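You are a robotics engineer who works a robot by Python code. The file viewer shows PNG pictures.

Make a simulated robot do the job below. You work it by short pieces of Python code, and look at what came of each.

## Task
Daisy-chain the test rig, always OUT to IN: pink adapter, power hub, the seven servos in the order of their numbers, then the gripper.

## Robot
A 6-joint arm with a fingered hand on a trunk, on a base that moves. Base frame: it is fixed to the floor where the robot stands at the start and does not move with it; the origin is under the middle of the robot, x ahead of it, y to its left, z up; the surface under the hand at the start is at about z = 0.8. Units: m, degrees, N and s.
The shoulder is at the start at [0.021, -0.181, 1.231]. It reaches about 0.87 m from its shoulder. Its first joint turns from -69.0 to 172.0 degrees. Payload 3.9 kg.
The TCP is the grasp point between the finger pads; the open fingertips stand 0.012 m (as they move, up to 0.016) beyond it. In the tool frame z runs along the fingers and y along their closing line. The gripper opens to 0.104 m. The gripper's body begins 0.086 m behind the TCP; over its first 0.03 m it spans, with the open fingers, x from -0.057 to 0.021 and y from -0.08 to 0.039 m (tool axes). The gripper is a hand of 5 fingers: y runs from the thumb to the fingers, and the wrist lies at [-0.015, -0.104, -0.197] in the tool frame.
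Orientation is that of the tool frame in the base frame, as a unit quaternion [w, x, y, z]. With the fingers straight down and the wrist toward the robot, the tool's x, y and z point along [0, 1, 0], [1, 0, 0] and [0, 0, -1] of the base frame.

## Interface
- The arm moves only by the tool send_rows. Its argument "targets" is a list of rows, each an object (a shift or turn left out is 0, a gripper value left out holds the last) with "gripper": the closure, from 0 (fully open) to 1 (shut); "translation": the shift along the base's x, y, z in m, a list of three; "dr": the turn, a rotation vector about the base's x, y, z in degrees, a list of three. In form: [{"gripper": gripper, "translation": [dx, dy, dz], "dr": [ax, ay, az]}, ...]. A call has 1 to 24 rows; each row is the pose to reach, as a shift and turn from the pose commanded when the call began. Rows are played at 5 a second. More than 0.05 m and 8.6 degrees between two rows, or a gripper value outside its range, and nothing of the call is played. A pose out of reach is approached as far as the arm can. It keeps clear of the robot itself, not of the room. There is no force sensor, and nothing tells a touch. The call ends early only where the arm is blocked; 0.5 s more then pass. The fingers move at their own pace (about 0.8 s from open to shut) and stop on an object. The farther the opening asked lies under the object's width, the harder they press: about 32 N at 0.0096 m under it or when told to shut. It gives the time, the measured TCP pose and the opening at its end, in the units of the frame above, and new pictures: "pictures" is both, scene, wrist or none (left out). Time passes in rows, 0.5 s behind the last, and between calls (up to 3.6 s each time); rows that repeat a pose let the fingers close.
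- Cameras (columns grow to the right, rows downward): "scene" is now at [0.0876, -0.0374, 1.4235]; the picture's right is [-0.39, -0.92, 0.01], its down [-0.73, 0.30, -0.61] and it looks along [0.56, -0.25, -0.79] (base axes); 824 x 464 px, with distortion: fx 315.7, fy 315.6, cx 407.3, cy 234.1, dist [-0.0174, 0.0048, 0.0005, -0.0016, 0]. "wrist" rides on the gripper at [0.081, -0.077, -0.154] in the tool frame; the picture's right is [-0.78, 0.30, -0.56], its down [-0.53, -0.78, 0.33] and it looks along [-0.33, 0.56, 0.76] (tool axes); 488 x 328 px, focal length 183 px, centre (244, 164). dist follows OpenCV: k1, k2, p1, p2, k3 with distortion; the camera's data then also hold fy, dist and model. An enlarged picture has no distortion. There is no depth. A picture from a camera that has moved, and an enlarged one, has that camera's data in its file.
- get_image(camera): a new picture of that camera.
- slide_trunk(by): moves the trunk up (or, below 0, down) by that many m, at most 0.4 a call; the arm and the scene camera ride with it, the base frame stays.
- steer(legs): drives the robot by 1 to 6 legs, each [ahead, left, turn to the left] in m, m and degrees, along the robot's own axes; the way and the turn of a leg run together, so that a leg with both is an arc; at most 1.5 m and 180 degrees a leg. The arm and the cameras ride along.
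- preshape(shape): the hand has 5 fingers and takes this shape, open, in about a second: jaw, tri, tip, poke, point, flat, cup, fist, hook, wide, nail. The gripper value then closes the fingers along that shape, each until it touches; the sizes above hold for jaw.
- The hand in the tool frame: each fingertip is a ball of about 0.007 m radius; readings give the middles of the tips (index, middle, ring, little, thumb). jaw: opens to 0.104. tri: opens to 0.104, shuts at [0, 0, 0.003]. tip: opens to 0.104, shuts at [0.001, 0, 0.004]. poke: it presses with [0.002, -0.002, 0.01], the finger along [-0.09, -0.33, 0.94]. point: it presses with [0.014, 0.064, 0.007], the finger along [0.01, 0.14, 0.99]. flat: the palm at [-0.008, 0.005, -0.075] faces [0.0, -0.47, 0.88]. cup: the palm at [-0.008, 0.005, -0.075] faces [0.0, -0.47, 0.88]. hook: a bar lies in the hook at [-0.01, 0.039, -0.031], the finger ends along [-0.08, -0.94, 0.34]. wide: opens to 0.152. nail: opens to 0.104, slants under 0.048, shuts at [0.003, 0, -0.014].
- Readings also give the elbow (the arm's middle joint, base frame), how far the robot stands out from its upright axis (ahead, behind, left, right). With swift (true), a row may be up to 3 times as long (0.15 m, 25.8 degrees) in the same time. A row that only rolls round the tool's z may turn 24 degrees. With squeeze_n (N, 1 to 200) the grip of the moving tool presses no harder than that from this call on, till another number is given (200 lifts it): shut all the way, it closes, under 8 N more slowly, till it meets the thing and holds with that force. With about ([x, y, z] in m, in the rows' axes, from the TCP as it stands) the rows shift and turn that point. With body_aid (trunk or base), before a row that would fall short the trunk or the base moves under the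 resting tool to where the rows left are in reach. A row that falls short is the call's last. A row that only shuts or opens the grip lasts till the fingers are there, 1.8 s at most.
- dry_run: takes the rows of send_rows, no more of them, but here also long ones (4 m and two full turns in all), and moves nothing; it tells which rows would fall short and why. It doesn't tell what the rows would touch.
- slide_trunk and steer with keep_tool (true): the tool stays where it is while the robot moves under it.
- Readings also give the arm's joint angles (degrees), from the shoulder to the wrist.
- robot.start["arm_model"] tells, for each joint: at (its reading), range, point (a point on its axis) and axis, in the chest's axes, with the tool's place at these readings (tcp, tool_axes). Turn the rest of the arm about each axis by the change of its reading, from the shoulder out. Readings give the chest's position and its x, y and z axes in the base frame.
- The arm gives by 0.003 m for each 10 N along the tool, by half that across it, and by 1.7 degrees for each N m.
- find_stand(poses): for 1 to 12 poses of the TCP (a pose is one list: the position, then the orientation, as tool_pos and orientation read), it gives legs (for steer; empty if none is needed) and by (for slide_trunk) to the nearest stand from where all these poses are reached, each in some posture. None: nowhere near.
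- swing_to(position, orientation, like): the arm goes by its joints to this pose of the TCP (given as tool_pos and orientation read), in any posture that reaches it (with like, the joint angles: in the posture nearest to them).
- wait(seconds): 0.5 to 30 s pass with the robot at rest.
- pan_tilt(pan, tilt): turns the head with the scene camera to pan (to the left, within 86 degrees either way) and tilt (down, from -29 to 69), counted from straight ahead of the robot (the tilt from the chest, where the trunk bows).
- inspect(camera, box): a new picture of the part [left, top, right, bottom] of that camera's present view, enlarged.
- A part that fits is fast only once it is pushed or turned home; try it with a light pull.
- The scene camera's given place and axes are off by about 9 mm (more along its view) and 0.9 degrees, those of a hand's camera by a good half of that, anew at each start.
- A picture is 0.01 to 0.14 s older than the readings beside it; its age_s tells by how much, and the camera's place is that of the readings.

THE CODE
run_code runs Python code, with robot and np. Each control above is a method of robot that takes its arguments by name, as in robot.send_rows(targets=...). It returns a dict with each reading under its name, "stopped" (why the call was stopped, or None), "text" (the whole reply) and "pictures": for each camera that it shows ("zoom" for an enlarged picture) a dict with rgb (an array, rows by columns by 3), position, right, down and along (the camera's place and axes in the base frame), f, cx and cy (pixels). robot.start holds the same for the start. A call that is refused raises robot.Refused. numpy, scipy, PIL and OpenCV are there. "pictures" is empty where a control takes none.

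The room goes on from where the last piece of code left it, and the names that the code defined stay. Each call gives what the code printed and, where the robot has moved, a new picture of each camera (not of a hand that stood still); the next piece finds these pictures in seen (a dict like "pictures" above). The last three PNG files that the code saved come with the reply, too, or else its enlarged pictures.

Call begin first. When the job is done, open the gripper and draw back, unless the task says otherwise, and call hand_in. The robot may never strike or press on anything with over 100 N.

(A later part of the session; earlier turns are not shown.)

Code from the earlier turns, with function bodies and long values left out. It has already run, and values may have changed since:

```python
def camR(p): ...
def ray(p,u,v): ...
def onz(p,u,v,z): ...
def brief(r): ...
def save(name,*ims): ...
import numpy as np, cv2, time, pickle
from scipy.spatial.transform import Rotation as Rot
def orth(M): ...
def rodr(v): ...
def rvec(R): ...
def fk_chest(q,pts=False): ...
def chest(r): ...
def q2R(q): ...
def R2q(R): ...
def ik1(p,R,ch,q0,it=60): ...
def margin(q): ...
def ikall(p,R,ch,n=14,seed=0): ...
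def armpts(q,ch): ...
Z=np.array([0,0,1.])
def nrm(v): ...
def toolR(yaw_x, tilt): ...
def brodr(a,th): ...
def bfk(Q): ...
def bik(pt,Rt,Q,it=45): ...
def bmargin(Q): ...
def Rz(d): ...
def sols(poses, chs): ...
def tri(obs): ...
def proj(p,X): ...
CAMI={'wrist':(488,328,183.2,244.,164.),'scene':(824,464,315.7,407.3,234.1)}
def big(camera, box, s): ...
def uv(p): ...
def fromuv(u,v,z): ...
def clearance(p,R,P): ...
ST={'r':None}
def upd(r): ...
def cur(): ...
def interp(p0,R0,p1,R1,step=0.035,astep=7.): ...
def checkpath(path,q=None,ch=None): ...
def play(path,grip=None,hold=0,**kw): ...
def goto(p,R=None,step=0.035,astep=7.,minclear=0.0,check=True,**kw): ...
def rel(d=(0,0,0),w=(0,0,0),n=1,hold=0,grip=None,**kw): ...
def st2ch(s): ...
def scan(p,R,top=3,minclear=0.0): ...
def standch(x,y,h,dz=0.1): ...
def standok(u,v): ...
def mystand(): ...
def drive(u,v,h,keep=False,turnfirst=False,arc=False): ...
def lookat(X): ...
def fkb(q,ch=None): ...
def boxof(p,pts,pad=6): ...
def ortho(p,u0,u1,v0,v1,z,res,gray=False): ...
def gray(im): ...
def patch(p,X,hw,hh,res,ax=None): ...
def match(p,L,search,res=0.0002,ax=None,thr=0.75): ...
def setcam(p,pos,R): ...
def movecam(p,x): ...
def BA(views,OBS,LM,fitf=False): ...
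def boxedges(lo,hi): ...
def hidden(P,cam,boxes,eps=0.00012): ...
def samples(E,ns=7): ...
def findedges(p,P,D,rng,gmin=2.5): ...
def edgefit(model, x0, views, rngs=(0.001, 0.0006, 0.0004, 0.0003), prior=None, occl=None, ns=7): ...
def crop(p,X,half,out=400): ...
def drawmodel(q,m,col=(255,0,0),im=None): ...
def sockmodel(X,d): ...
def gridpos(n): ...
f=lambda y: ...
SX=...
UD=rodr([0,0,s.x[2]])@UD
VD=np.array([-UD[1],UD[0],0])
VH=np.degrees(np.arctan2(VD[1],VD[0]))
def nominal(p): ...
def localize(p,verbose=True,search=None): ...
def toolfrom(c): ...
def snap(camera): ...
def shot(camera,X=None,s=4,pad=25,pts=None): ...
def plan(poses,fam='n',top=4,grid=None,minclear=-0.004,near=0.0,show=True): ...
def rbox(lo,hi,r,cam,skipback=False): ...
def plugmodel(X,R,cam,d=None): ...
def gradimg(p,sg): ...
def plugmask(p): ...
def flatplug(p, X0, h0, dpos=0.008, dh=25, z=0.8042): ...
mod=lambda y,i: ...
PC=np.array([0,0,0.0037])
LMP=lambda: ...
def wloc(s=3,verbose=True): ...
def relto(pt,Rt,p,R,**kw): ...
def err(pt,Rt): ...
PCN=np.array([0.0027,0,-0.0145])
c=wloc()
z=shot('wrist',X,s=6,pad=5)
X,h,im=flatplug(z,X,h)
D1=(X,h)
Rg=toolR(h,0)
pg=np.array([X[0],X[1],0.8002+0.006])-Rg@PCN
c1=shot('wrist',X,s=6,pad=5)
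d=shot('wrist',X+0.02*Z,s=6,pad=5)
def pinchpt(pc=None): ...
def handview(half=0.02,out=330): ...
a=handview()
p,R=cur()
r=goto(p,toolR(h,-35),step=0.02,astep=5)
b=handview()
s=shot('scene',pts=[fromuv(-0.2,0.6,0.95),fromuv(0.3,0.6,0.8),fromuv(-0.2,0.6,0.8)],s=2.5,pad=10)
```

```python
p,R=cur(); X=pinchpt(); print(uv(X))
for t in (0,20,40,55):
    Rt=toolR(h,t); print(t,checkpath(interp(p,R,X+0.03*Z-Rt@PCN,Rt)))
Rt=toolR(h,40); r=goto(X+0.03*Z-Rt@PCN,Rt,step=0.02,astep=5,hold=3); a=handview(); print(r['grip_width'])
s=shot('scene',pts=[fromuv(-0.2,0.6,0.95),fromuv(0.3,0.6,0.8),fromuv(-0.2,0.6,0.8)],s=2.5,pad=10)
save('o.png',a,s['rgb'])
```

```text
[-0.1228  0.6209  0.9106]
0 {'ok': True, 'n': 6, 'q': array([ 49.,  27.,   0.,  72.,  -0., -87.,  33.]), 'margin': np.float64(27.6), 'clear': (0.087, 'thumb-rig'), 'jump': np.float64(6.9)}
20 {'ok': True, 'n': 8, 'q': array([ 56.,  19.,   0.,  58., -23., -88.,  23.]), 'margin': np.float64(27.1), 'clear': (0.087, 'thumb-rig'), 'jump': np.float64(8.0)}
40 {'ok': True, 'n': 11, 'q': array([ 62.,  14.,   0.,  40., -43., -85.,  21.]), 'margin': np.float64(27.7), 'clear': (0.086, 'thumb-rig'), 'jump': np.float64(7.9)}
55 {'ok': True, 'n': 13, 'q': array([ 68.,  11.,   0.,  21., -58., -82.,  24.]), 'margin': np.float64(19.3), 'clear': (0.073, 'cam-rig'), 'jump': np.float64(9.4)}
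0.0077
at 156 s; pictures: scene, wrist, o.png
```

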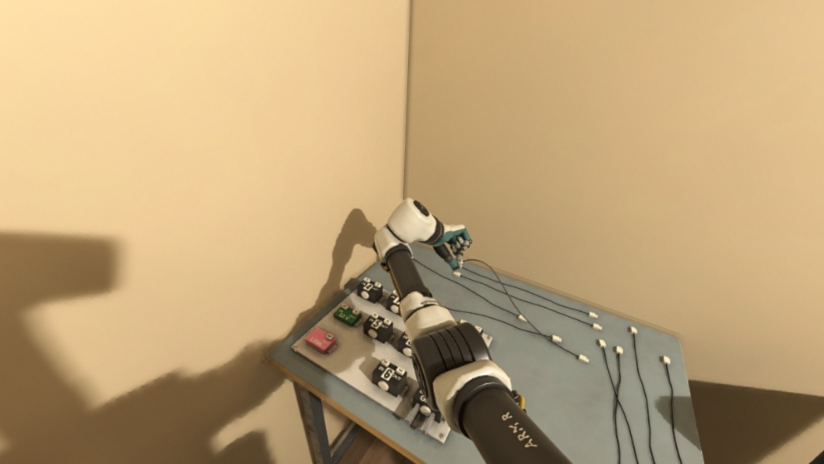

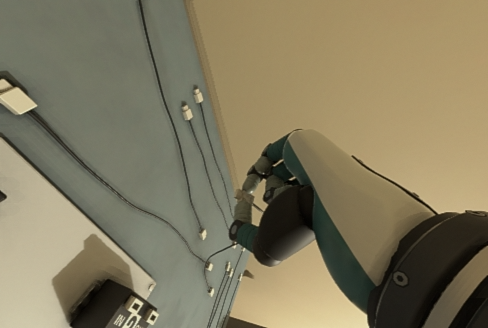

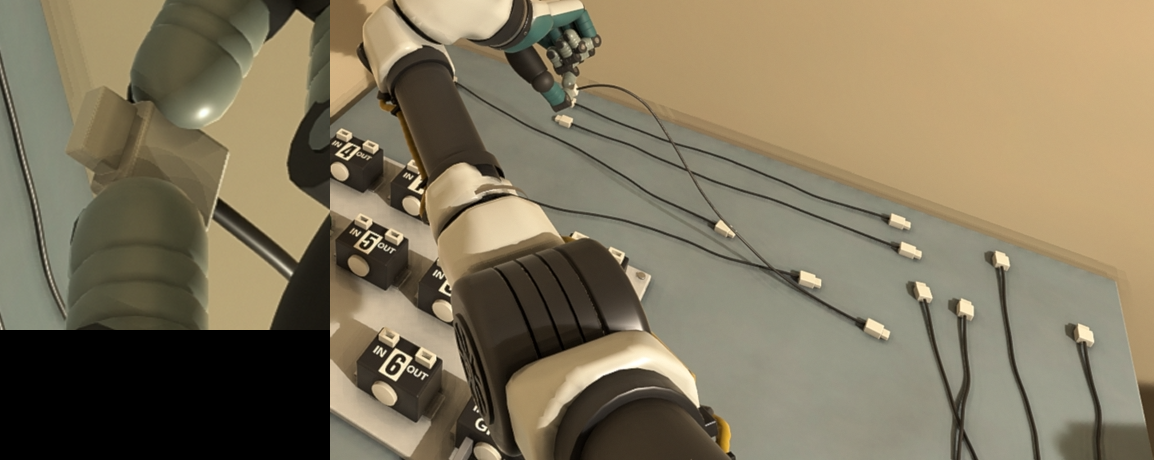

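```python
X=pinchpt(); Rt=toolR(h,0); r=goto(X-0.01*Z-Rt@PCN,Rt,step=0.02,astep=6)
def sloc(s=4,verbose=True):
    p=nominal(snap('scene')); p.pop('dist',None)
    return localize(big('scene',boxof(p,LMP(),4),s),verbose)
c=sloc(); 
full=big('scene',[0,0,824,464],1.0001); full.update({a:c[a] for a in('position','right','down','along')})
m=big('scene',boxof(full,[fromuv(u,v,0.8) for u in (-0.42,0.45) for v in (0.2,0.86)],2),2.2); m.update({a:c[a] for a in('position','right','down','along')})
def topview(m,z=0.8002,u0=-0.45,u1=0.47,v0=0.18,v1=0.88,res=0.001):
    im=ortho(m,u0,u1,v0,v1,z,res).copy()
    for u in np.arange(np.ceil(u0*10)/10,u1,0.1):
        x=int((u-u0)/res); cv2.putText(im,'%.1f'%u,(x-12,12),0,0.4,(255,0,0),1)
        for v in np.arange(np.ceil(v0*10)/10,v1,0.1):
            y=int((v1-v)/res); cv2.drawMarker(im,(x,y),(255,0,0),cv2.MARKER_CROSS,7,1); cv2.putText(im,'%.1f'%v,(0,y+4),0,0.4,(255,0,0),1)
    return im
save('o.png',topview(m))
def pp(u,v,z,yaw,tilt=0,pc=None):
    R=toolR(yaw,tilt); return fromuv(u,v,z)-R@(PCN if pc is None else pc),R
plan([pp(-0.12,0.62,0.92,93),pp(-0.06,0.46,0.92,115),pp(0.05,0.35,0.89,145),pp(0.07,0.30,0.85,169),pp(0.07,0.22,0.808,169)],minclear=-0.02)
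plan([pp(-0.06,0.46,0.92,115),pp(0.05,0.35,0.89,145),pp(0.07,0.30,0.85,169),pp(0.07,0.22,0.808,169),pp(0.07,0.22,0.803,169,-45,PC)],minclear=-0.02)
```

```text
loc scene {'n': 25, 'med': 0.08, 'mx': 0.27, 'd': array([-0.5, -0. , -2.1]), 'rot': 0.24}
feasible 60
   (22, (0.16, -0.12, 50.0, 0.1), [[45, 20, 0, 38, -8, -54, 39], [6, 24, 0, 99, 7, -72, 29], [-31, 46, 0, 121, 25, -47, 23], [-35, 45, 0, 120, 44, -42, -12], [-35, 22, 0, 121, 32, -49, -24]], (0.026, 'thumb-table'))
   (22, (0.28, -0.08, 70.0, 0.1), [[35, 32, 0, 45, -3, -61, 54], [-2, 36, 0, 100, 7, -73, 54], [-40, 49, 0, 122, 7, -48, 55], [-41, 42, 0, 121, 21, -38, 18], [-35, 14, 0, 120, 14, -47, -3]], (0.026, 'thumb-table'))
   (21, (0.16, -0.08, 40.0, 0.1), [[47, 7, 0, 38, -17, -55, 39], [13, 4, 0, 97, -5, -74, 15], [-16, 19, 0, 123, 22, -68, -5], [-21, 22, 0, 121, 39, -65, -30], [-28, 4, 0, 121, 27, -64, -42]], (0.026, 'thumb-table'))
   (21, (0.2, -0.12, 60.0, 0.1), [[39, 29, 0, 42, -3, -56, 44], [-1, 35, 0, 100, 11, -69, 44], [-45, 60, 0, 119, 9, -36, 56], [-44, 52, 0, 119, 31, -30, 10], [-39, 24, 0, 120, 25, -42, -10]], (0.026, 'thumb-table'))
feasible 247
   (41, (0.32, -0.2, 60.0, 0.1), [[33, 24, 0, 58, 5, -59, 26], [-4, 38, 0, 99, 31, -57, 13], [-9, 39, 0, 99, 49, -53, -17], [-12, 24, 0, 103, 34, -53, -17], [5, 36, 0, 69, 95, -71, -33]], (0.019, 'palm-table'))
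   (40, (0.28, -0.24, 60.0, 0.1), [[31, 30, 0, 57, 12, -57, 23], [-10, 49, 0, 97, 40, -48, 14], [-14, 49, 0, 97, 60, -44, -20], [-18, 35, 0, 102, 44, -46, -17], [6, 41, 0, 61, 101, -74, -40]], (0.019, 'palm-table'))
   (38, (0.24, -0.24, 60.0, 0.1), [[22, 35, 0, 67, 17, -59, 26], [-23, 58, 0, 101, 41, -37, 23], [-25, 58, 0, 100, 65, -34, -17], [-27, 41, 0, 106, 46, -39, -13], [-2, 45, 0, 65, 108, -72, -42]], (0.019, 'palm-table'))
   (37, (0.32, -0.24, 70.0, 0.1), [[24, 40, 0, 58, 18, -56, 31], [-27, 63, 0, 97, 37, -33, 37], [-28, 60, 0, 97, 60, -28, -4], [-26, 43, 0, 102, 41, -36, -1], [-3, 48, 0, 61, 114, -66, -42]], (0.019, 'palm-table'))
at 158 s; pictures: scene, wrist, o.png
```

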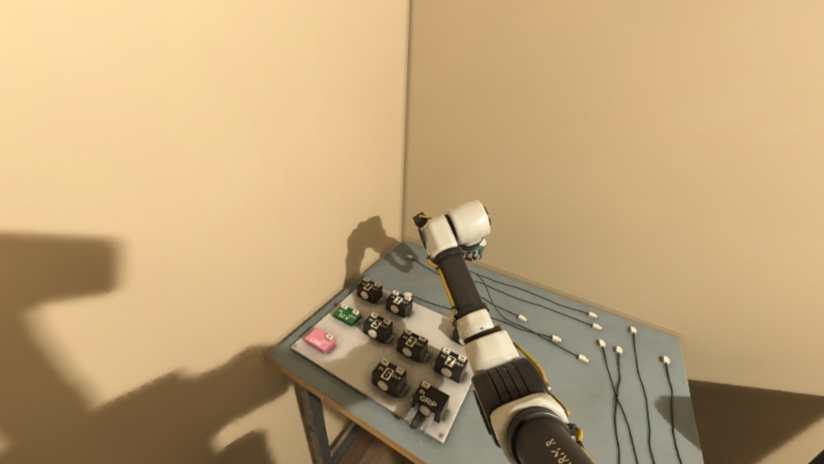

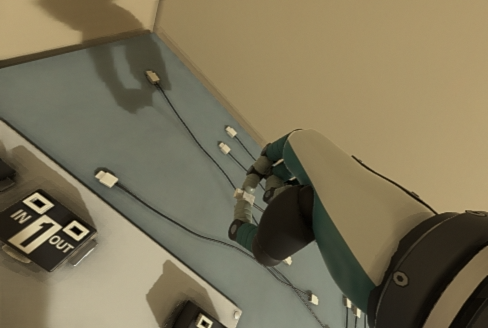

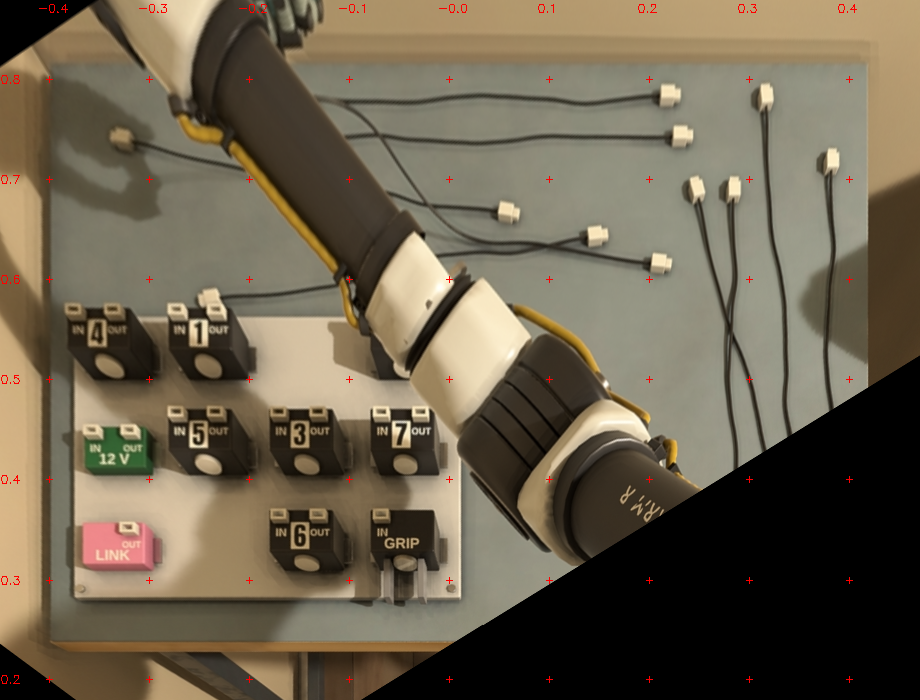

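```python
lib='''
def mydz(): return (ST['r']['chest position'][2]-1.231)/1.01
def standch(x,y,h,dz=0.1):
    pit=np.interp(dz,[-0.15,-0.05,0,0.1,0.122],[0.18,0.080,0.041,0.0,-0.005]); px=np.interp(dz,[-0.15,-0.05,0,0.1,0.122],[0.012,-0.011,-0.019,-0.029,-0.03])
    return np.array([x,y,0])+Rz(h)@np.array([px,-0.004,1.231+dz*1.01]),Rz(h)@rodr([-0.003,pit,0])
def chk_shift(a,b,pose,q):
    mm=999; cl=(9,'')
    for t in np.linspace(0,1,9)[1:]:
        s=np.array(a)*(1-t)+np.array(b)*t; ch=st2ch(s); q,e=ik1(pose[0],pose[1],ch,q,40)
        if e>2e-3: return -1,q,cl
        mm=min(mm,margin(q)); cl=min(cl,clearance(pose[0],pose[1],armpts(q,ch)))
    return mm,q,cl
def shift(u,v,h,dz=None):
    assert standok(u,v)
    pose=cur(); a=list(mystand())+[mydz()]; dz=a[3] if dz is None else dz; b=[u,v,h,dz]; q0=np.array(ST['r']['joint angles'],float); opts=[]
    for first in (True,False):
        mid=a[:3]+[dz] if first else b[:3]+[a[3]]
        m1,q,c1=chk_shift(a,mid,pose,q0); m2,q,c2=chk_shift(mid,b,pose,q); opts.append((min(m1,m2),first,min(c1,c2)))
    m,first,cl=max(opts)
    if m<1 or cl[0]<-0.02: raise RuntimeError('shift not feasible '+str(opts))
    def tr():
        if abs(dz-mydz())>0.012:
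            r=upd(robot.slide_trunk(by=float(dz-mydz()),keep_tool=True))
            if r['stopped']: print('STOPPED',r['stopped'])
    if first: tr()
    for k in range(4):
        s=mystand()
        if np.hypot(s[0]-u,s[1]-v)<0.02 and abs(s[2]-h)<3: break
        r=drive(u,v,h,keep=True,arc=True)
        if r['stopped']: break
        s=mystand()
        if not(np.hypot(s[0]-u,s[1]-v)<0.02 and abs(s[2]-h)<3): print('short:',s,r['text'].split('t: ')[0][:200])
    if not first: tr()
    print('stand',mystand(),round(mydz(),3),'tool moved mm',np.round((cur()[0]-pose[0])*1000,1),'J',ST['r']['joint angles'])
def follow(poses,step=0.03,astep=6.,minclear=-0.02,**kw):
    path=[]; a=cur()
    for b in poses: path+=interp(a[0],a[1],b[0],b[1],step,astep); a=b
    c=checkpath(path)
    if not c['ok'] or c['clear'][0]<minclear or c['jump']>45: raise RuntimeError(str(c))
    r=play(path,**kw); p1,R1=cur(); p,R=poses[-1]
    if np.linalg.norm(p1-p)>0.005 or np.degrees(np.linalg.norm(rvec(R1@R.T)))>2: print('off target',uv(p1-p),np.degrees(rvec(R1@R.T)),r['text'].split('t: ')[0][:200])
    return r
'''
open('lib10.py','w').write(lib); exec(lib)
follow([pp(-0.11,0.56,0.92,100)])
shift(0.2,-0.14,55,0.08)
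follow([pp(-0.06,0.47,0.92,115)])
shift(0.30,-0.2,58,0.1)
r=follow([pp(0.05,0.36,0.89,145),pp(0.09,0.31,0.85,169),pp(0.09,0.26,0.83,169)]); print(r['grip_width'])
lookat(fromuv(0.1,0.4,0.8)); save('o.png',handview())
```

```text
stand (0.202, -0.147, 54.7) 0.078 tool moved mm [ 0.9  1.8 -0.7] J [34.7, 24.6, 0.0, 59.6, -0.8, -65.1, 36.0]
stand (0.301, -0.2, 58.3) 0.099 tool moved mm [-1.9 -0.2 -0.7] J [31.9, 24.8, 0.0, 61.7, 6.2, -61.4, 24.6]
0.0072
at 174 s; pictures: scene, wrist, o.png
```

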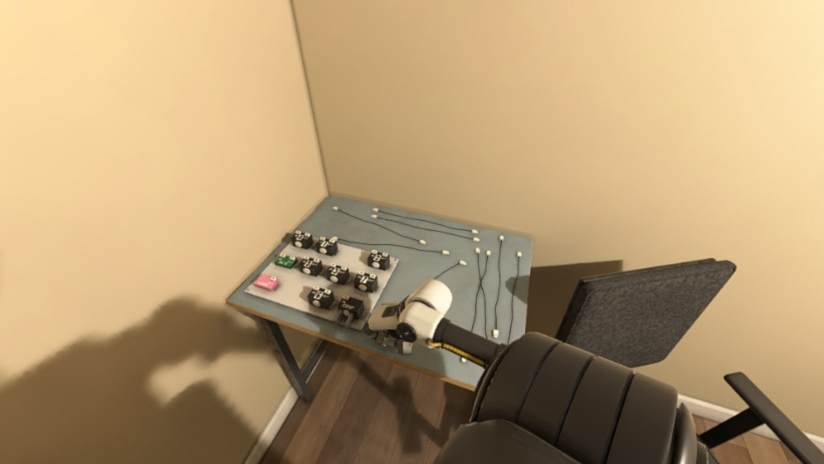

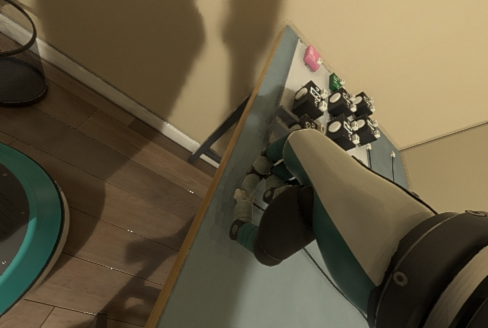

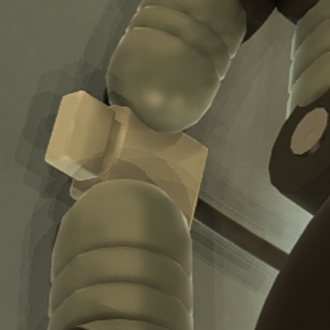

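```python
follow([pp(0.09,0.235,0.815,169),pp(0.09,0.218,0.806,169)],step=0.012)
r=rel(grip=0.7,hold=3)
r=rel(0.04*Z,n=3)
r=follow([pp(0.09,0.235,0.865,169,-20)]); upd(robot.preshape(shape='tip')); r=rel(grip=0.72,hold=3); print(r['grip_width'],r['fingertips'])
X0=fromuv(0.09,0.218,0.80)
a=nominal(shot('wrist',X0,s=6,pad=5)); b=nominal(shot('scene',X0,s=6,pad=5))
save('o.png',crop(a,X0,0.035,400)['rgb'],crop(b,X0,0.05,400)['rgb'])
```

```text
0.0287 [[0.0003, 0.0225, 0.0038], [-0.008, -0.0046, -0.0484], [-0.0246, -0.0074, -0.0555], [-0.036, -0.0079, -0.0613], [0.0001, -0.0232, 0.002]]
at 183 s; pictures: scene, wrist, o.png
```

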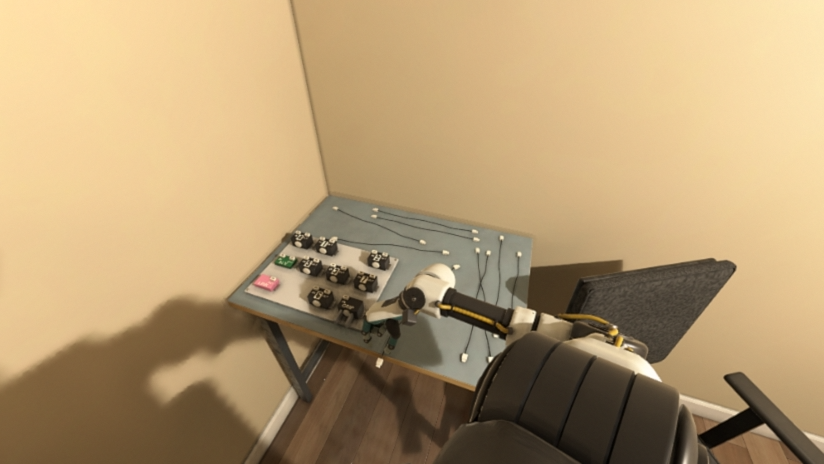

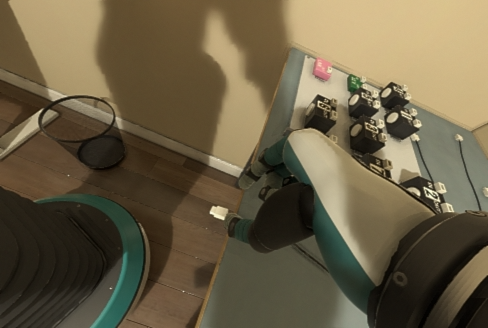

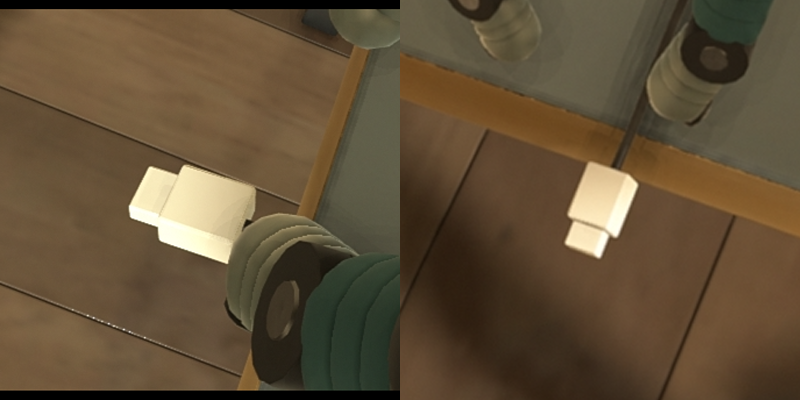

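```python
lib='''
HANDPOLY=np.array([[232,215],[240,180],[262,150],[300,128],[330,140],[440,212],[488,212],[488,328],[365,328],[318,240],[262,262]],np.float32)
def wloc(s=3,verbose=True):
    p=nominal(snap('wrist')); pts=np.array(LMP()); ok=((pts-p['position'])@p['along'])>0.03
    px=proj(p,pts[ok]) if ok.any() else np.zeros((0,2))
    k=np.array([(-5<a<493) and (-5<b<333) and cv2.pointPolygonTest(HANDPOLY,(float(a),float(b)),False)<0 for a,b in px],bool)
    if k.sum()<6: p['loc']=None; return p
    b=[px[k,0].min()-4,px[k,1].min()-4,px[k,0].max()+4,px[k,1].max()+4]
    return localize(big('wrist',b,s),verbose)
def withpose(z,c):
    z=dict(z); z.update({a:c[a] for a in('position','right','down','along')}); z['loc']=c.get('loc'); return z
def segdist(o,P,A,B):
    # distance of segments o->P (n) from segment A-B, sampled
    best=np.full(len(P),9.); d=P-o; L=np.linalg.norm(d,axis=1); d=d/L[:,None]
    for t in np.linspace(0,1,6):
        C=A+(B-A)*t; s=np.clip(d@(C-o),0,L-0.0015); best=np.minimum(best,np.linalg.norm(o+d*s[:,None]-C,axis=1))
    return best
def fingercaps(p,R,r=None):
    r=ST['r'] if r is None else r; f=np.array(r['fingertips']); i,t=f[0],f[4]
    if r['shape']=='nail': c=[(i,i+[0,0.019,-0.004],0.0075),(i+[0,0.019,-0.004],i+[0,0.022,-0.025],0.008),(t,t+[0,-0.021,-0.004],0.008),(t+[0,-0.021,-0.004],t+[0,-0.026,-0.035],0.0095)]
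    else: c=[(i,i+[0,0.014,-0.011],0.0075),(i+[0,0.014,-0.011],i+[0,0.025,-0.032],0.008),(t,t+[0,-0.006,-0.018],0.0085),(t+[0,-0.006,-0.018],t+[0,-0.012,-0.05],0.010)]
    return [(p+R@a,p+R@b,rr) for a,b,rr in c]
def capocc(views,caps):
    def f(i,P):
        h=np.zeros(len(P),bool)
        for A,B,rr in caps: h|=segdist(views[i]['position'],P,A,B)<rr
        return h
    return f
def fitplug(views,X0,R0,sp=0.003,sr=(8,8,8),caps=None,coarse=True,prior=None,seed=0,verbose=True):
    rng=np.random.default_rng(seed); X0=np.array(X0,float); occ=capocc(views,caps) if caps else None
    sp=np.ones(3)*sp; S0_=np.r_[sp,np.radians(sr)]; mu=np.zeros(6)
    if coarse:
        half=0.02+2.5*sp.max(); qs=[crop(v,X0,half,int(2*half/0.0002)) for v in views]
        C=np.diag(S0_**2)
        for it,sg in enumerate([5,4,4,3,3,2.5,2,2,1.5,1.5]):
            N=1500 if it<3 else 600
            Y=rng.multivariate_normal(mu,C,N); Y[0]=mu; Rs=R0@Rot.from_rotvec(Y[:,3:]).as_matrix(); Xs=X0+Y[:,:3]@R0.T; sc=np.zeros(N)
            Xm,Rm=X0+R0@mu[:3],R0@rodr(mu[3:])
            for i,q in enumerate(qs):
                gx,gy=gradimg(q,sg); gx*=sg; gy*=sg
                E,Bx,_,_=plugmodel(Xm,Rm,q['position']); P,D=samples(E,5); vis=~hidden(P,Rm.T@(q['position']-Xm),Bx)
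                if occ: vis&=~occ(i,Xm+P@Rm.T)
                if vis.sum()<5: continue
                P,D=P[vis],D[vis]; Pw=Xs[:,None]+np.einsum('nij,mj->nmi',Rs,P); a=proj(q,Pw); t=proj(q,Pw+1e-4*np.einsum('nij,mj->nmi',Rs,D))-a; t/=np.linalg.norm(t,axis=2)[...,None]+1e-12
                a=np.round(a).astype(int).clip(0,gx.shape[0]-1); GX,GY=gx[a[...,1],a[...,0]],gy[a[...,1],a[...,0]]
                sc+=(np.sqrt(np.abs(-GX*t[...,1]+GY*t[...,0]))-0.6*np.sqrt(np.abs(GX*t[...,0]+GY*t[...,1]))).sum(1)/80
            sc-=0.01*((Y/S0_)**2).sum(1)
            el=Y[np.argsort(-sc)[:30]]; mu=el.mean(0); C=np.cov(el.T)*1.5+np.diag((S0_*0.04)**2)
    mod=lambda y,i:plugmodel(X0+R0@y[:3],R0@rodr(y[3:]),views[i]['position'])
    pr=prior if prior is not None else (lambda y:y/S0_)
    y,info=edgefit(mod,mu,views,rngs=(0.0006,0.0004,0.0003,0.0003),prior=pr,occl=occ)
    sd=info.pop('sd'); X,R=X0+R0@y[:3],R0@rodr(y[3:])
    if verbose: print('fit',info,'shift',np.round(y[:3]*1000,2),np.round(np.degrees(y[3:]),1),'sd',None if sd is None else np.round(np.r_[sd[:3]*1000,np.degrees(sd[3:])],2))
    return X,R,info
def showfit(views,X,R,half=0.018,out=330,extra=None):
    ims=[]
    for v in views:
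        q=crop(v,X,half,out); im=drawmodel(q,plugmodel(X,R,v['position']))
        if extra is not None: im=drawmodel(q,extra,(0,120,255),im)
        ims.append(im)
    return np.concatenate(ims,1)
def descr(X,R):
    n=R[:,0]; return 'plug uv %s heading %.1f pitchdown %.1f roll %.1f'%(np.round(uv(X)*1000,1),np.degrees(np.arctan2(n[1],n[0])),-np.degrees(np.arcsin(n[2])),np.degrees(np.arcsin(R[2,1])))
'''
open('lib11.py','w').write(lib); exec(lib)
cw=wloc(); cs_=sloc(); vs=[withpose(a,cw),withpose(b,cs_)]
Xi,e=tri([(withpose(crop(a,X0,0.035,400),cw),205,208),(withpose(crop(b,X0,0.05,400),cs_),203,198)]); print(uv(Xi),e)
t0=time.time(); X,R,info=fitplug(vs,Xi-0.002*Z,Rz(169)@rodr([0,0.15,0]),caps=fingercaps(*toolfrom(cw))); print(descr(X,R),time.time()-t0)
save('o.png',showfit(vs,X,R))
```

```text
loc wrist {'n': 20, 'med': 0.1, 'mx': 0.26, 'd': array([-1. ,  0.8, -0. ]), 'rot': 0.2}
loc scene {'n': 28, 'med': 0.08, 'mx': 0.22, 'd': array([-1.3, -1.8, -1.7]), 'rot': 0.27}
[0.0899 0.2207 0.7987] [0.0005 0.0005]
fit {'n': 193, 'vis': 202, 'inl': 140, 'med': 0.33} shift [-0.76 -0.36 -0.32] [15.9  8.1 -2.9] sd [0.02 0.03 0.11 0.45 0.48 0.23]
plug uv [ 89.6 221.5 796.5] heading 167.1 pitchdown 17.0 roll 14.8 1.9313249588012695
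at 183 s; pictures: o.png
```

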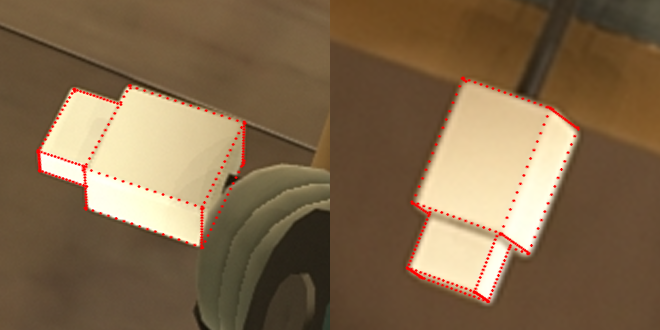

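```python
def grasp_pose(X,R,a=40,back=0.0015,rollfrac=1.0,pc=None,up=0.0):
    roll=np.arcsin(R[2,1]); R2=R@rodr([-(1-rollfrac)*roll,0,0])
    Rt=R2@np.diag([1.,-1,-1])@rodr([0,np.radians(90-a),0])
    return X-back*R[:,0]+up*R[:,2]-Rt@(PC if pc is None else pc),Rt
XP,RP=X,R
pg,Rg=grasp_pose(XP,RP,40,rollfrac=0.5)
r=follow([(pg+0.03*Z-0.01*VD,Rg)],hold=1)
c=wloc(); p,R=toolfrom(c)
r=relto(pg+0.004*Z-0.002*VD,Rg,p,R,step=0.01,hold=1); p,R,c=err(pg,Rg)
r=relto(pg,Rg,p,R,hold=1); p,R,c=err(pg,Rg)
a=nominal(shot('wrist',XP,s=6,pad=5)); b=nominal(shot('scene',XP,s=6,pad=5))
r=rel(grip=1.0,hold=1,squeeze_n=12); print(r['grip_width'],r['fingertips'][0],r['fingertips'][4])
a2=nominal(shot('wrist',XP,s=6,pad=5)); b2=nominal(shot('scene',XP,s=6,pad=5))
save('o.png',*[crop(v,XP,0.03,330)['rgb'] for v in (a,b,a2,b2)])
```

```text
loc wrist {'n': 24, 'med': 0.09, 'mx': 0.39, 'd': array([-0.8, -0.4,  0.3]), 'rot': 0.19}
  true-target mm [-0.27 -1.27  3.9 ] rot [ 0.09 -0.01 -0.05] read [ 0.8 -2.3  3.9] 17
  true-target mm [ 0.18  0.69 -0.28] rot [ 0.11  0.   -0.05] read [ 1.   0.8 -0.2] 15
0.0019 [0.0016, 0.0069, 0.0044] [-0.0009, -0.0132, 0.0038]
at 188 s; pictures: scene, wrist, o.png
```

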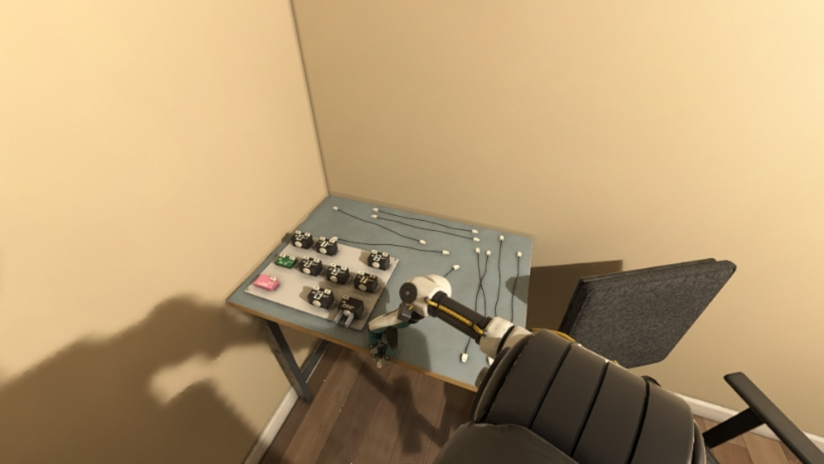

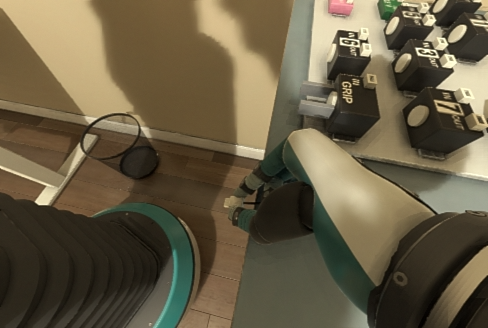

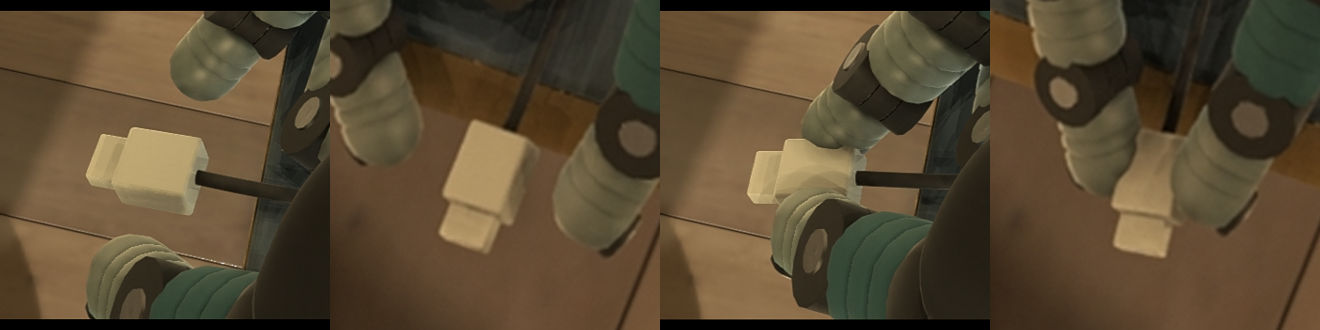

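```python
def measure(Xt,Rt,sp=0.003,sr=(10,10,10),coarse=True,scene=True):
    # plug pose in the tool frame -> refined from pictures
    cw=wloc(verbose=False); p,R=toolfrom(cw); X0=p+R@Xt; vs=[withpose(shot('wrist',X0,s=6,pad=5),cw)]
    if scene: vs.append(withpose(shot('scene',X0,s=6,pad=5),sloc(verbose=False)))
    print('loc',[v['loc'] and (v['loc']['n'],v['loc']['med']) for v in vs])
    X,Rp,info=fitplug(vs,X0,R@Rt,sp=sp,sr=sr,caps=fingercaps(p,R),coarse=coarse)
    Xt,Rt=R.T@(X-p),R.T@Rp
    print('in tool mm',np.round(Xt*1000,2),'a %.1f yaw %.1f roll %.1f'%(np.degrees(np.arctan2(Rt[0,0],Rt[2,0])),np.degrees(np.arcsin(Rt[1,0])),np.degrees(np.arcsin(Rt[1,2]))),'w',ST['r']['grip_width'])
    return Xt,Rt,vs,X,Rp
r=rel(0.03*Z,n=4,hold=2); print(r['grip_width'],r['fingertips'][0],r['fingertips'][4])
Xt,Rt,vs,X,Rp=measure(Rg.T@(XP-pg),Rg.T@RP)
save('o.png',showfit(vs,X,Rp,0.02,400))
```

```text
0.0022 [0.0016, 0.0069, 0.0044] [-0.0009, -0.0132, 0.0038]
loc [(24, 0.1), (28, 0.07)]
fit {'n': 132, 'vis': 141, 'inl': 108, 'med': 0.25} shift [ 1.01  0.9  -0.55] [-8.6  2.6  7.2] sd [0.03 0.07 0.1  0.78 0.49 0.38]
in tool mm [ 1.29 -0.96  5.9 ] a 37.8 yaw -7.3 roll -1.3 w 0.0022
at 189 s; pictures: scene, wrist, o.png
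```

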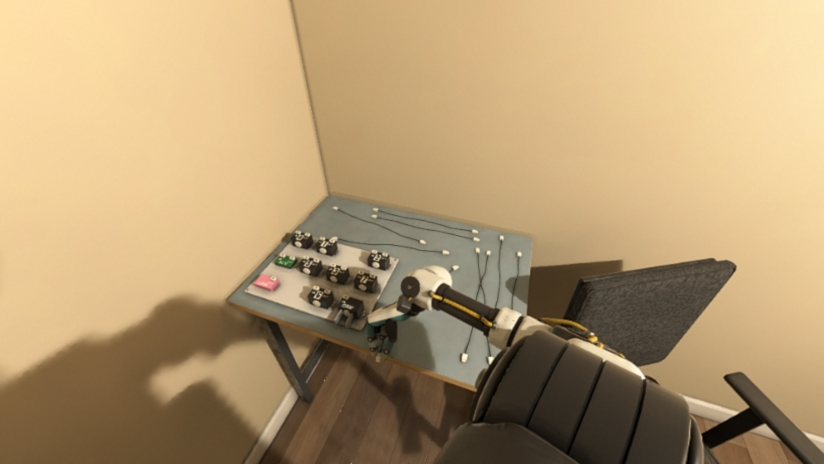

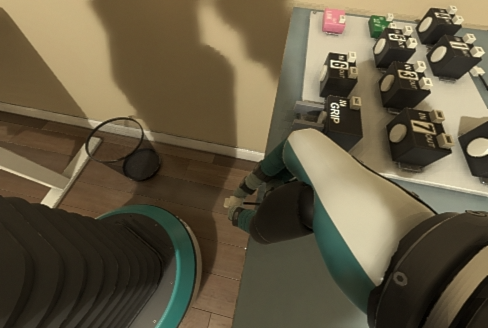

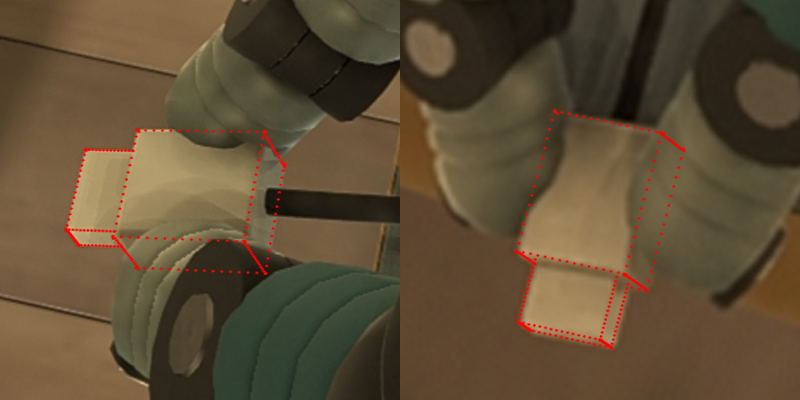

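```python
H={'X':Xt,'R':Rt}
RINS=np.stack([-Z,UD,-VD],1)
def hp(X,Rp):
    R=Rp@H['R'].T; return np.array(X)-R@H['X'],R
def PR(heading,down): return Rz(heading)@rodr([0,np.radians(down),0])
print(np.abs(PR(VH+180,90)-RINS).max())
def hq(u,v,z,heading=None,down=90): return hp(fromuv(u,v,z),PR(VH+180 if heading is None else heading,down))
def over(n,g,Rp=None): return hp(SX[n]+(g+0.013)*Z,RINS if Rp is None else Rp)
print(mystand())
plan([hq(0.09,0.22,0.83,down=17),hq(0.10,0.33,0.93,down=55),hq(0.10,0.45,1.0)],minclear=-0.02,top=2,near=0.5)
plan([hq(0.10,0.45,1.0),hq(0.08,0.55,1.08),hq(-0.1,0.55,1.09)],minclear=-0.02,top=2,near=0.2)
plan([hq(-0.1,0.55,1.09),hq(-0.28,0.55,1.08),hq(-0.28,0.54,1.0),hq(-0.3,0.42,0.93)],minclear=-0.02,top=2,near=0.2)
plan([hq(-0.28,0.54,1.0),hq(-0.3,0.42,0.93),over('linkO',0.0)],minclear=-0.02,top=3,near=0.1)
```

```text
1.1102230246251565e-16
(0.301, -0.2, 58.3)
feasible 260
   (41, (0.32, -0.24, 50.0, 0.1), [[9, 32, 0, 78, 79, -70, -25], [2, 43, 0, 102, 54, -60, -18], [5, 43, 0, 99, 28, -48, -27]], (0.054, 'thumb-table'))
   (41, (0.32, -0.28, 50.0, 0.1), [[16, 33, 0, 66, 81, -74, -32], [8, 44, 0, 93, 59, -61, -25], [11, 43, 0, 91, 34, -46, -35]], (0.054, 'thumb-table'))
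feasible 165
   (39, (0.2, -0.24, 40.0, 0.1), [[-1, 49, 0, 104, 39, -42, -33], [27, 45, 0, 84, 50, -57, -54], [55, 18, 0, 54, 25, -55, -62]], (0.195, 'index-rig'))
   (34, (0.32, -0.2, 50.0, 0.1), [[1, 41, 0, 107, 22, -50, -22], [23, 44, 0, 90, 37, -57, -38], [57, 17, 0, 49, 14, -51, -51]], (0.195, 'index-rig'))
feasible 92
   (38, (0.2, -0.2, 60.0, -0.08), [[39, 67, 0, 97, 50, -73, -25], [77, 27, 0, 55, 12, -70, -48], [64, 27, 0, 62, 14, -65, -44], [48, 16, 0, 82, 1, -69, -33]], (0.074, 'index-lwall'))
   (31, (0.2, -0.16, 60.0, 0.1), [[8, 58, 0, 99, 32, -52, -14], [50, 23, 0, 57, 10, -52, -40], [45, 21, 0, 51, 8, -41, -39], [33, 8, 0, 61, -11, -40, -25]], (0.074, 'index-lwall'))
feasible 250
   (47, (0.2, -0.2, 80.0, 0.1), [[17, 53, 0, 63, 26, -37, -18], [10, 39, 0, 74, 1, -40, -1], [9, 24, 0, 67, -20, -34, 10]], (0.012, 'thumb-rig'))
   (43, (0.28, -0.16, 90.0, 0.1), [[13, 56, 0, 59, 21, -36, -5], [11, 41, 0, 67, -3, -41, 9], [13, 27, 0, 59, -25, -36, 20]], (0.012, 'thumb-rig'))
   (42, (0.24, -0.2, 90.0, 0.1), [[1, 64, 0, 60, 30, -29, -2], [0, 50, 0, 71, 2, -37, 16], [4, 34, 0, 65, -19, -34, 23]], (0.012, 'thumb-rig'))
at 189 s; pictures: none, as the robot has not moved
```

```python
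r=follow([hq(0.10,0.33,0.93,down=55),hq(0.10,0.45,1.0)]); print(r['grip_width'])
shift(0.22,-0.2,45)
r=follow([hq(0.08,0.55,1.08)],hold=3); print(r['grip_width'])
lookat(fromuv(0,0.55,0.9))
s=shot('scene',pts=[fromuv(-0.2,0.5,1.15),fromuv(0.3,0.6,0.8),fromuv(-0.2,0.5,0.8)],s=2.5,pad=10)
save('o.png',handview(),s['rgb'])
```

```text
Traceback (most recent call last):
  File "code47", line 2, in <module>
    r=follow([hq(0.10,0.33,0.93,down=55),hq(0.10,0.45,1.0)]); print(r['grip_width'])
RuntimeError: {'ok': False, 'at': 6, 'n': 13, 'q': array([-44.,  84.,   0., 111.,  22., -14.,  50.]), 'e': np.float64(0.007541043804704908)}
at 189 s; pictures: none, as the robot has not moved
```

```python
lib='''
def bch(S):
    S=np.asarray(S,float); dz=S[:,3]; xs=[-0.15,-0.05,0,0.1,0.122]
    pit=np.interp(dz,xs,[0.18,0.080,0.041,0.0,-0.005]); px=np.interp(dz,xs,[0.012,-0.011,-0.019,-0.029,-0.03])
    RZ=brodr(Z,np.radians(S[:,2])); cp=S[:,:1]*UD+S[:,1:2]*VD+np.einsum('nij,nj->ni',RZ,np.c_[px,np.full(len(S),-0.004),1.231+1.01*dz])
    return cp,RZ@brodr(np.array([0,1.,0]),pit)
def bstep(pose,S,Q,it=7):
    cp,cR=bch(S); Q2,e,P=bik(np.einsum('nji,nj->ni',cR,pose[0]-cp),cR.transpose(0,2,1)@pose[1],Q,it)
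    pp_,RR,P,A=bfk(Q2); J=np.concatenate([np.cross(A,pp_[:,None]-P),0.3*A],2); sv=np.linalg.svd(J,compute_uv=False)[:,-1]
    m=np.minimum(bmargin(Q2),sv*700); Pw=cp[:,None]+np.einsum('nij,nkj->nki',cR,P)
    # elbow, forearm and j6 against table, rig and walls
    for c in (Pw[:,2],(Pw[:,2]+Pw[:,4])/2,Pw[:,4]):
        a=uv(c); over_=(a[:,1]>0.17)&(a[:,0]<0.48); rig=(a[:,0]<0.06)&(a[:,1]>0.23)&(a[:,1]<0.6)
        cl=np.minimum(np.minimum(a[:,0]+0.41,0.822-a[:,1]),np.where(over_,a[:,2]-np.where(rig,0.87,0.81),1))-0.06
        cl=np.minimum(cl,np.where((a[:,0]>0.44)&(a[:,1]>0.48),a[:,2]-1.08,1))
        m=np.minimum(m,cl*1000+3)
    m[(e>1.5e-3)|(np.abs(Q2-Q).max(1)>30)]=-1
    return Q2,m
GRID=[(u,v,h,dz) for u in np.arange(-0.04,0.33,0.04) for v in np.arange(-0.04,-0.29,-0.04) if standok(u,v) for h in range(-30,106,10) for dz in (-0.08,0.01,0.1)]
def route(poses,m0=12,step=0.03,astep=7.,start=None,endm=None,verbose=True,forceshift=False):
    if start is None: a=cur(); s=np.array(list(mystand())+[mydz()]); q=np.array(ST['r']['joint angles'],float)
    else: a,s,q=start
    path=[a]
    for b in poses: path+=interp(a[0],a[1],b[0],b[1],step,astep); a=b
    N=len(path); i=0; acts=[]; G=np.array(GRID)
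    def run(S,Q,i,thr):
        S=np.array(S); Q=Q.copy(); n=len(S); far=np.full(n,i); mm=np.full(n,99.); idx=np.arange(n); hist=[Q.copy()]; last=np.full(n,0.)
        for k in range(i+1,N):
            Q2,m=bstep(path[k],S[idx],Q[idx]); ok=m>=np.minimum(thr,thr*0.4+1.5*(k-i))
            idx=idx[ok]; Q[idx]=Q2[ok]; far[idx]=k; last[idx]=m[ok]
            if k>i+3 or k==N-1: mm[idx]=np.minimum(mm[idx],m[ok])
            hist.append(Q.copy())
            if len(idx)==0: break
        return far,mm,hist,last
    for seg in range(6):
        far,mm,hist,last=run([s],q[None],i,m0); j=far[0]
        if j==N-1 and (endm is None or last[0]>=endm or seg>0) and not(forceshift and seg==0):
            acts.append(('move',i,j,int(mm[0]))); q=hist[j-i][0]; break
        best=None
        for k in sorted({j,max(i,j-2),max(i,j-5),max(i,(i+j)//2),i}):
            if k==i and seg>0: continue
            qk=hist[k-i][0]; Q=np.tile(qk,(len(G),1)); idx=np.arange(len(G)); ms=np.full(len(G),99.)
            mk=bstep(path[k],s[None],qk[None])[1][0]
            # trunk first when rising, base first when sinking
            for t in np.linspace(0,1,11)[1:]:
                S=s+(G[idx]-s)*0; up=G[idx,3]>s[3]
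                tb=np.where(up,np.clip((t-0.2)/0.8,0,1),np.clip(t/0.8,0,1)); tz=np.where(up,np.clip(t/0.2,0,1),np.clip((t-0.8)/0.2,0,1))
                S[:,:3]+=(G[idx,:3]-s[:3])*tb[:,None]; S[:,3]+=(G[idx,3]-s[3])*tz
                Q,m=bstep(path[k],S,Q,5); ok=m>=min(m0*0.7,mk-2); idx=idx[ok]; Q=Q[ok]; ms[idx]=m[ok]
                if len(idx)==0: break
            if len(idx)==0: continue
            f2,m2,h2,l2=run(G[idx],Q,k,m0); m2=np.minimum(m2,ms[idx]+8)
            if k==N-1: l2=ms[idx]
            d=np.hypot(G[idx,0]-s[0],G[idx,1]-s[1])*20+np.abs(G[idx,2]-s[2])/15+np.abs(G[idx,3]-s[3])*25
            sc=f2*3+np.minimum(m2,28)*0.6-d+np.where(f2==N-1,40+np.minimum(l2,38)*0.6,0); b=sc.argmax()
            if best is None or sc[b]>best[0]: best=(sc[b],k,G[idx[b]],Q[b],f2[b])
        if best is None or (best[4]<=j and j<N-1):
            if verbose: print('NO ROUTE beyond',j,'of',N-1,'uv',uv(path[j][0]),acts)
            return None
        _,k,s,q,_=best
        if k>i: acts.append(('move',i,k,int(min(mm[0],99))))
        acts.append(('shift',tuple(round(float(x),2) for x in s))); i=k
        if i==N-1: break
    else:
        print('NO ROUTE (too many shifts)'); return None
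    cl=min(clearance(p,R,np.array([[0,0,3.]]*6)-0.3*UD*0) for p,R in path[1:])
    if verbose: print('route',acts,'end q',np.round(q).astype(int).tolist(),cl)
    return dict(acts=acts,path=path,end=(path[-1],np.array(s),q),clear=cl)
def doroute(rt,minclear=-0.02,**kw):
    assert rt is not None and rt['clear'][0]>=minclear, 'no route'
    for a in rt['acts']:
        if a[0]=='shift': shift(*a[1])
        elif a[2]>a[1]:
            seg=rt['path'][a[1]+1:a[2]+1]; r=follow(seg,step=0.04,astep=8,minclear=minclear,**kw)
            if r['stopped']: raise RuntimeError('stopped')
    return ST['r']
def go(poses,minclear=-0.02,hold=0,**kw): return doroute(route(poses,**kw),minclear,hold=hold)
'''
open('lib12.py','w').write(lib); exec(lib)
t0=time.time()
rt=route([hq(0.10,0.33,0.93,down=55),hq(0.10,0.45,1.0),hq(0.08,0.55,1.08)]); print(time.time()-t0)
rt2=route([hq(-0.1,0.55,1.09),hq(-0.28,0.55,1.08)],start=rt['end']); rt3=route([hq(-0.28,0.54,1.0),hq(-0.3,0.42,0.93),over('linkO',0.01)],start=rt2['end'],endm=25); print(time.time()-t0)
```

```text
route [('shift', (0.32, -0.2, 50.0, 0.1)), ('move', 0, np.int64(17), 33)] end q [23, 45, 0, 90, 37, -57, -38] (0.059, 'index-rig')
6.271478891372681
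route [('move', 0, np.int64(6), 35), ('shift', (0.24, -0.16, 60.0, 0.1)), ('move', np.int64(6), np.int64(14), 37)] end q [60, 19, 0, 39, 6, -44, -42] (0.094, 'index-lwall')
route [('shift', (0.24, -0.16, 80.0, 0.1)), ('move', 0, np.int64(12), 41)] end q [16, 19, 0, 64, -25, -37, 8] (0.022, 'thumb-rig')
19.93943762779236
at 189 s; pictures: none, as the robot has not moved
```

```python
r=doroute(rt,hold=3); print(r['grip_width'])
lookat(fromuv(0,0.55,0.9))
s=shot('scene',pts=[fromuv(-0.2,0.5,1.15),fromuv(0.3,0.6,0.8),fromuv(-0.2,0.5,0.8)],s=2.5,pad=10)
save('o.png',handview(),s['rgb'])
```

```text
stand (0.32, -0.203, 49.7) 0.097 tool moved mm [-1.9 -0.8 -1. ] J [7.1, 26.8, 0.0, 87.8, 65.0, -78.4, -14.8]
0.0022
at 198 s; pictures: scene, wrist, o.png
```

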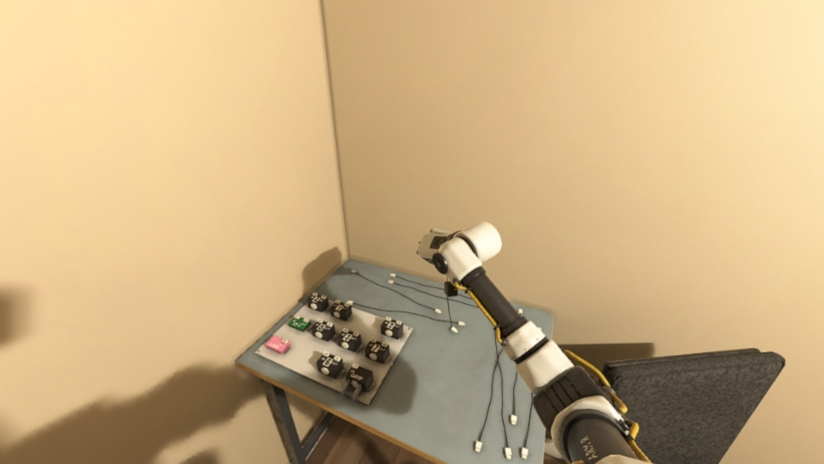

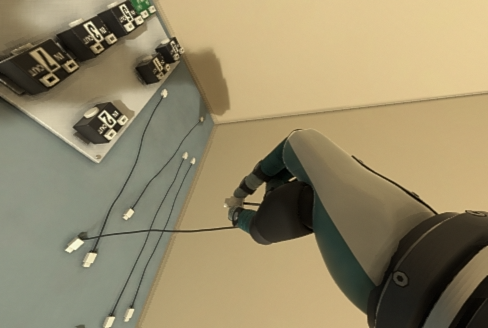

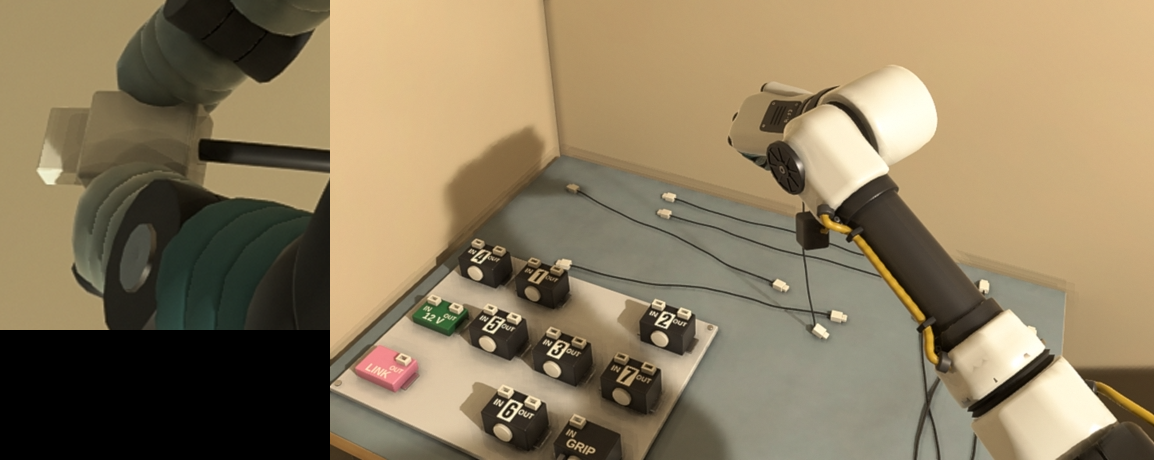

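```python
r=go([hq(0.08,0.56,1.14),hq(-0.1,0.56,1.15),hq(-0.29,0.56,1.15)],hold=5); print(r['grip_width'])
lookat(fromuv(-0.25,0.55,0.9))
def seeboth(X,half,out=420,sw=None):
    ims=[]
    for cam in ('wrist','scene'):
        p=nominal(snap(cam)); d=(X-p['position'])@p['along']; hp_=half*p['f']/max(d,0.03)
        s=float(np.clip(CAMI[cam][1]/(2*hp_)*(1.3 if cam=='wrist' else 1.0),1.0001,6))
        q=crop(nominal(shot(cam,X,s=s,pad=hp_*0.95)),X,half,out); ims.append(q)
    return ims
V=seeboth(fromuv(-0.26,0.63,0.86),0.12); save('o.png',*[v['rgb'] for v in V])
```

```text
route [('move', 0, np.int64(9), 26), ('shift', (0.24, -0.12, 60.0, 0.1)), ('move', np.int64(9), np.int64(17), 39)] end q [61, 17, 0, 51, 2, -57, -39] (0.084, 'index-lwall')
stand (0.241, -0.117, 60.4) 0.097 tool moved mm [-2.6  0.3 -0.5] J [15.2, 58.3, 0.0, 107.8, 32.7, -65.9, -12.0]
0.0022
at 209 s; pictures: scene, wrist, o.png
```

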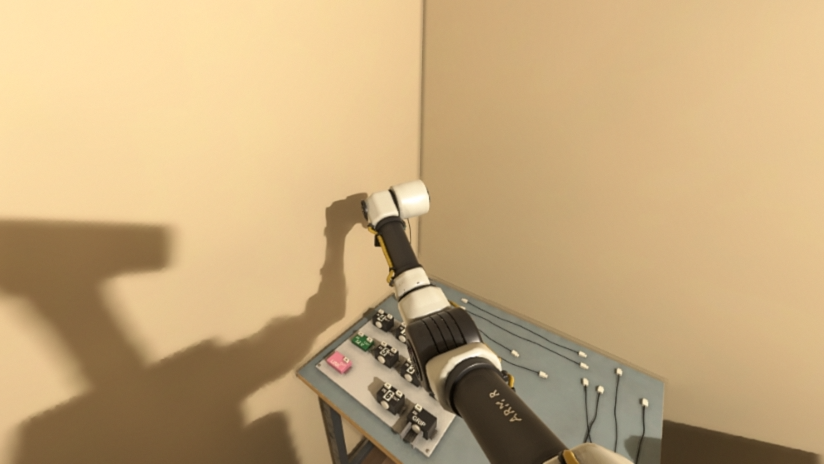

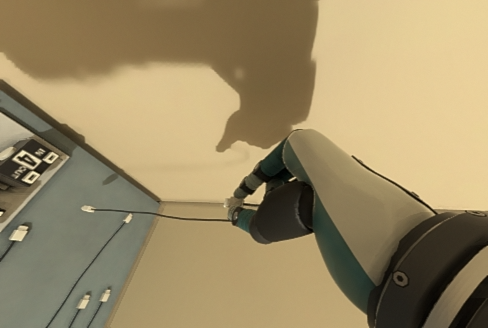

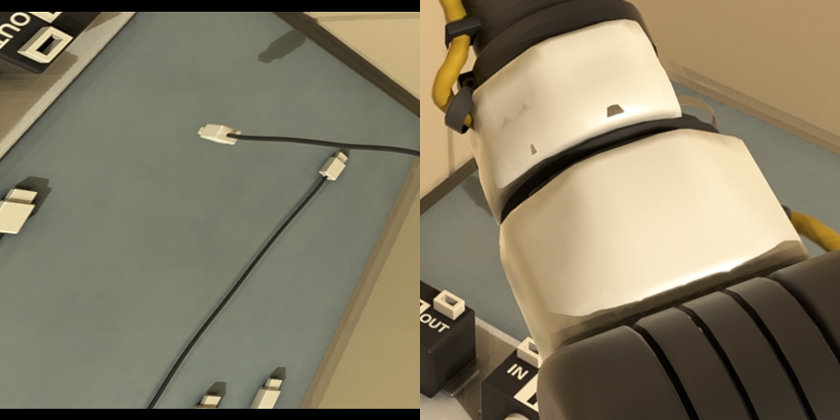

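```python
r=go([hq(-0.29,0.58,1.09),hq(-0.29,0.54,1.05),hq(-0.30,0.44,0.96),hq(-0.303,0.35,0.89),over('linkO',0.015)],endm=25,hold=2); print(r['grip_width'])
lookat(SX['linkO']+0.05*VD)
V=seeboth(SX['linkO']+0.015*Z,0.035); save('o.png',*[v['rgb'] for v in V])
```

```text
route [('move', 0, np.int64(16), 18), ('shift', (0.24, -0.12, 80.0, 0.1))] end q [15, 15, 0, 69, -29, -41, 8] (0.027, 'thumb-rig')
stand (0.236, -0.121, 79.7) 0.097 tool moved mm [ 3.6 -4.4  0.3] J [14.7, 14.3, 0.0, 70.6, -28.8, -42.6, 7.1]
0.0015
at 217 s; pictures: scene, wrist, o.png
```

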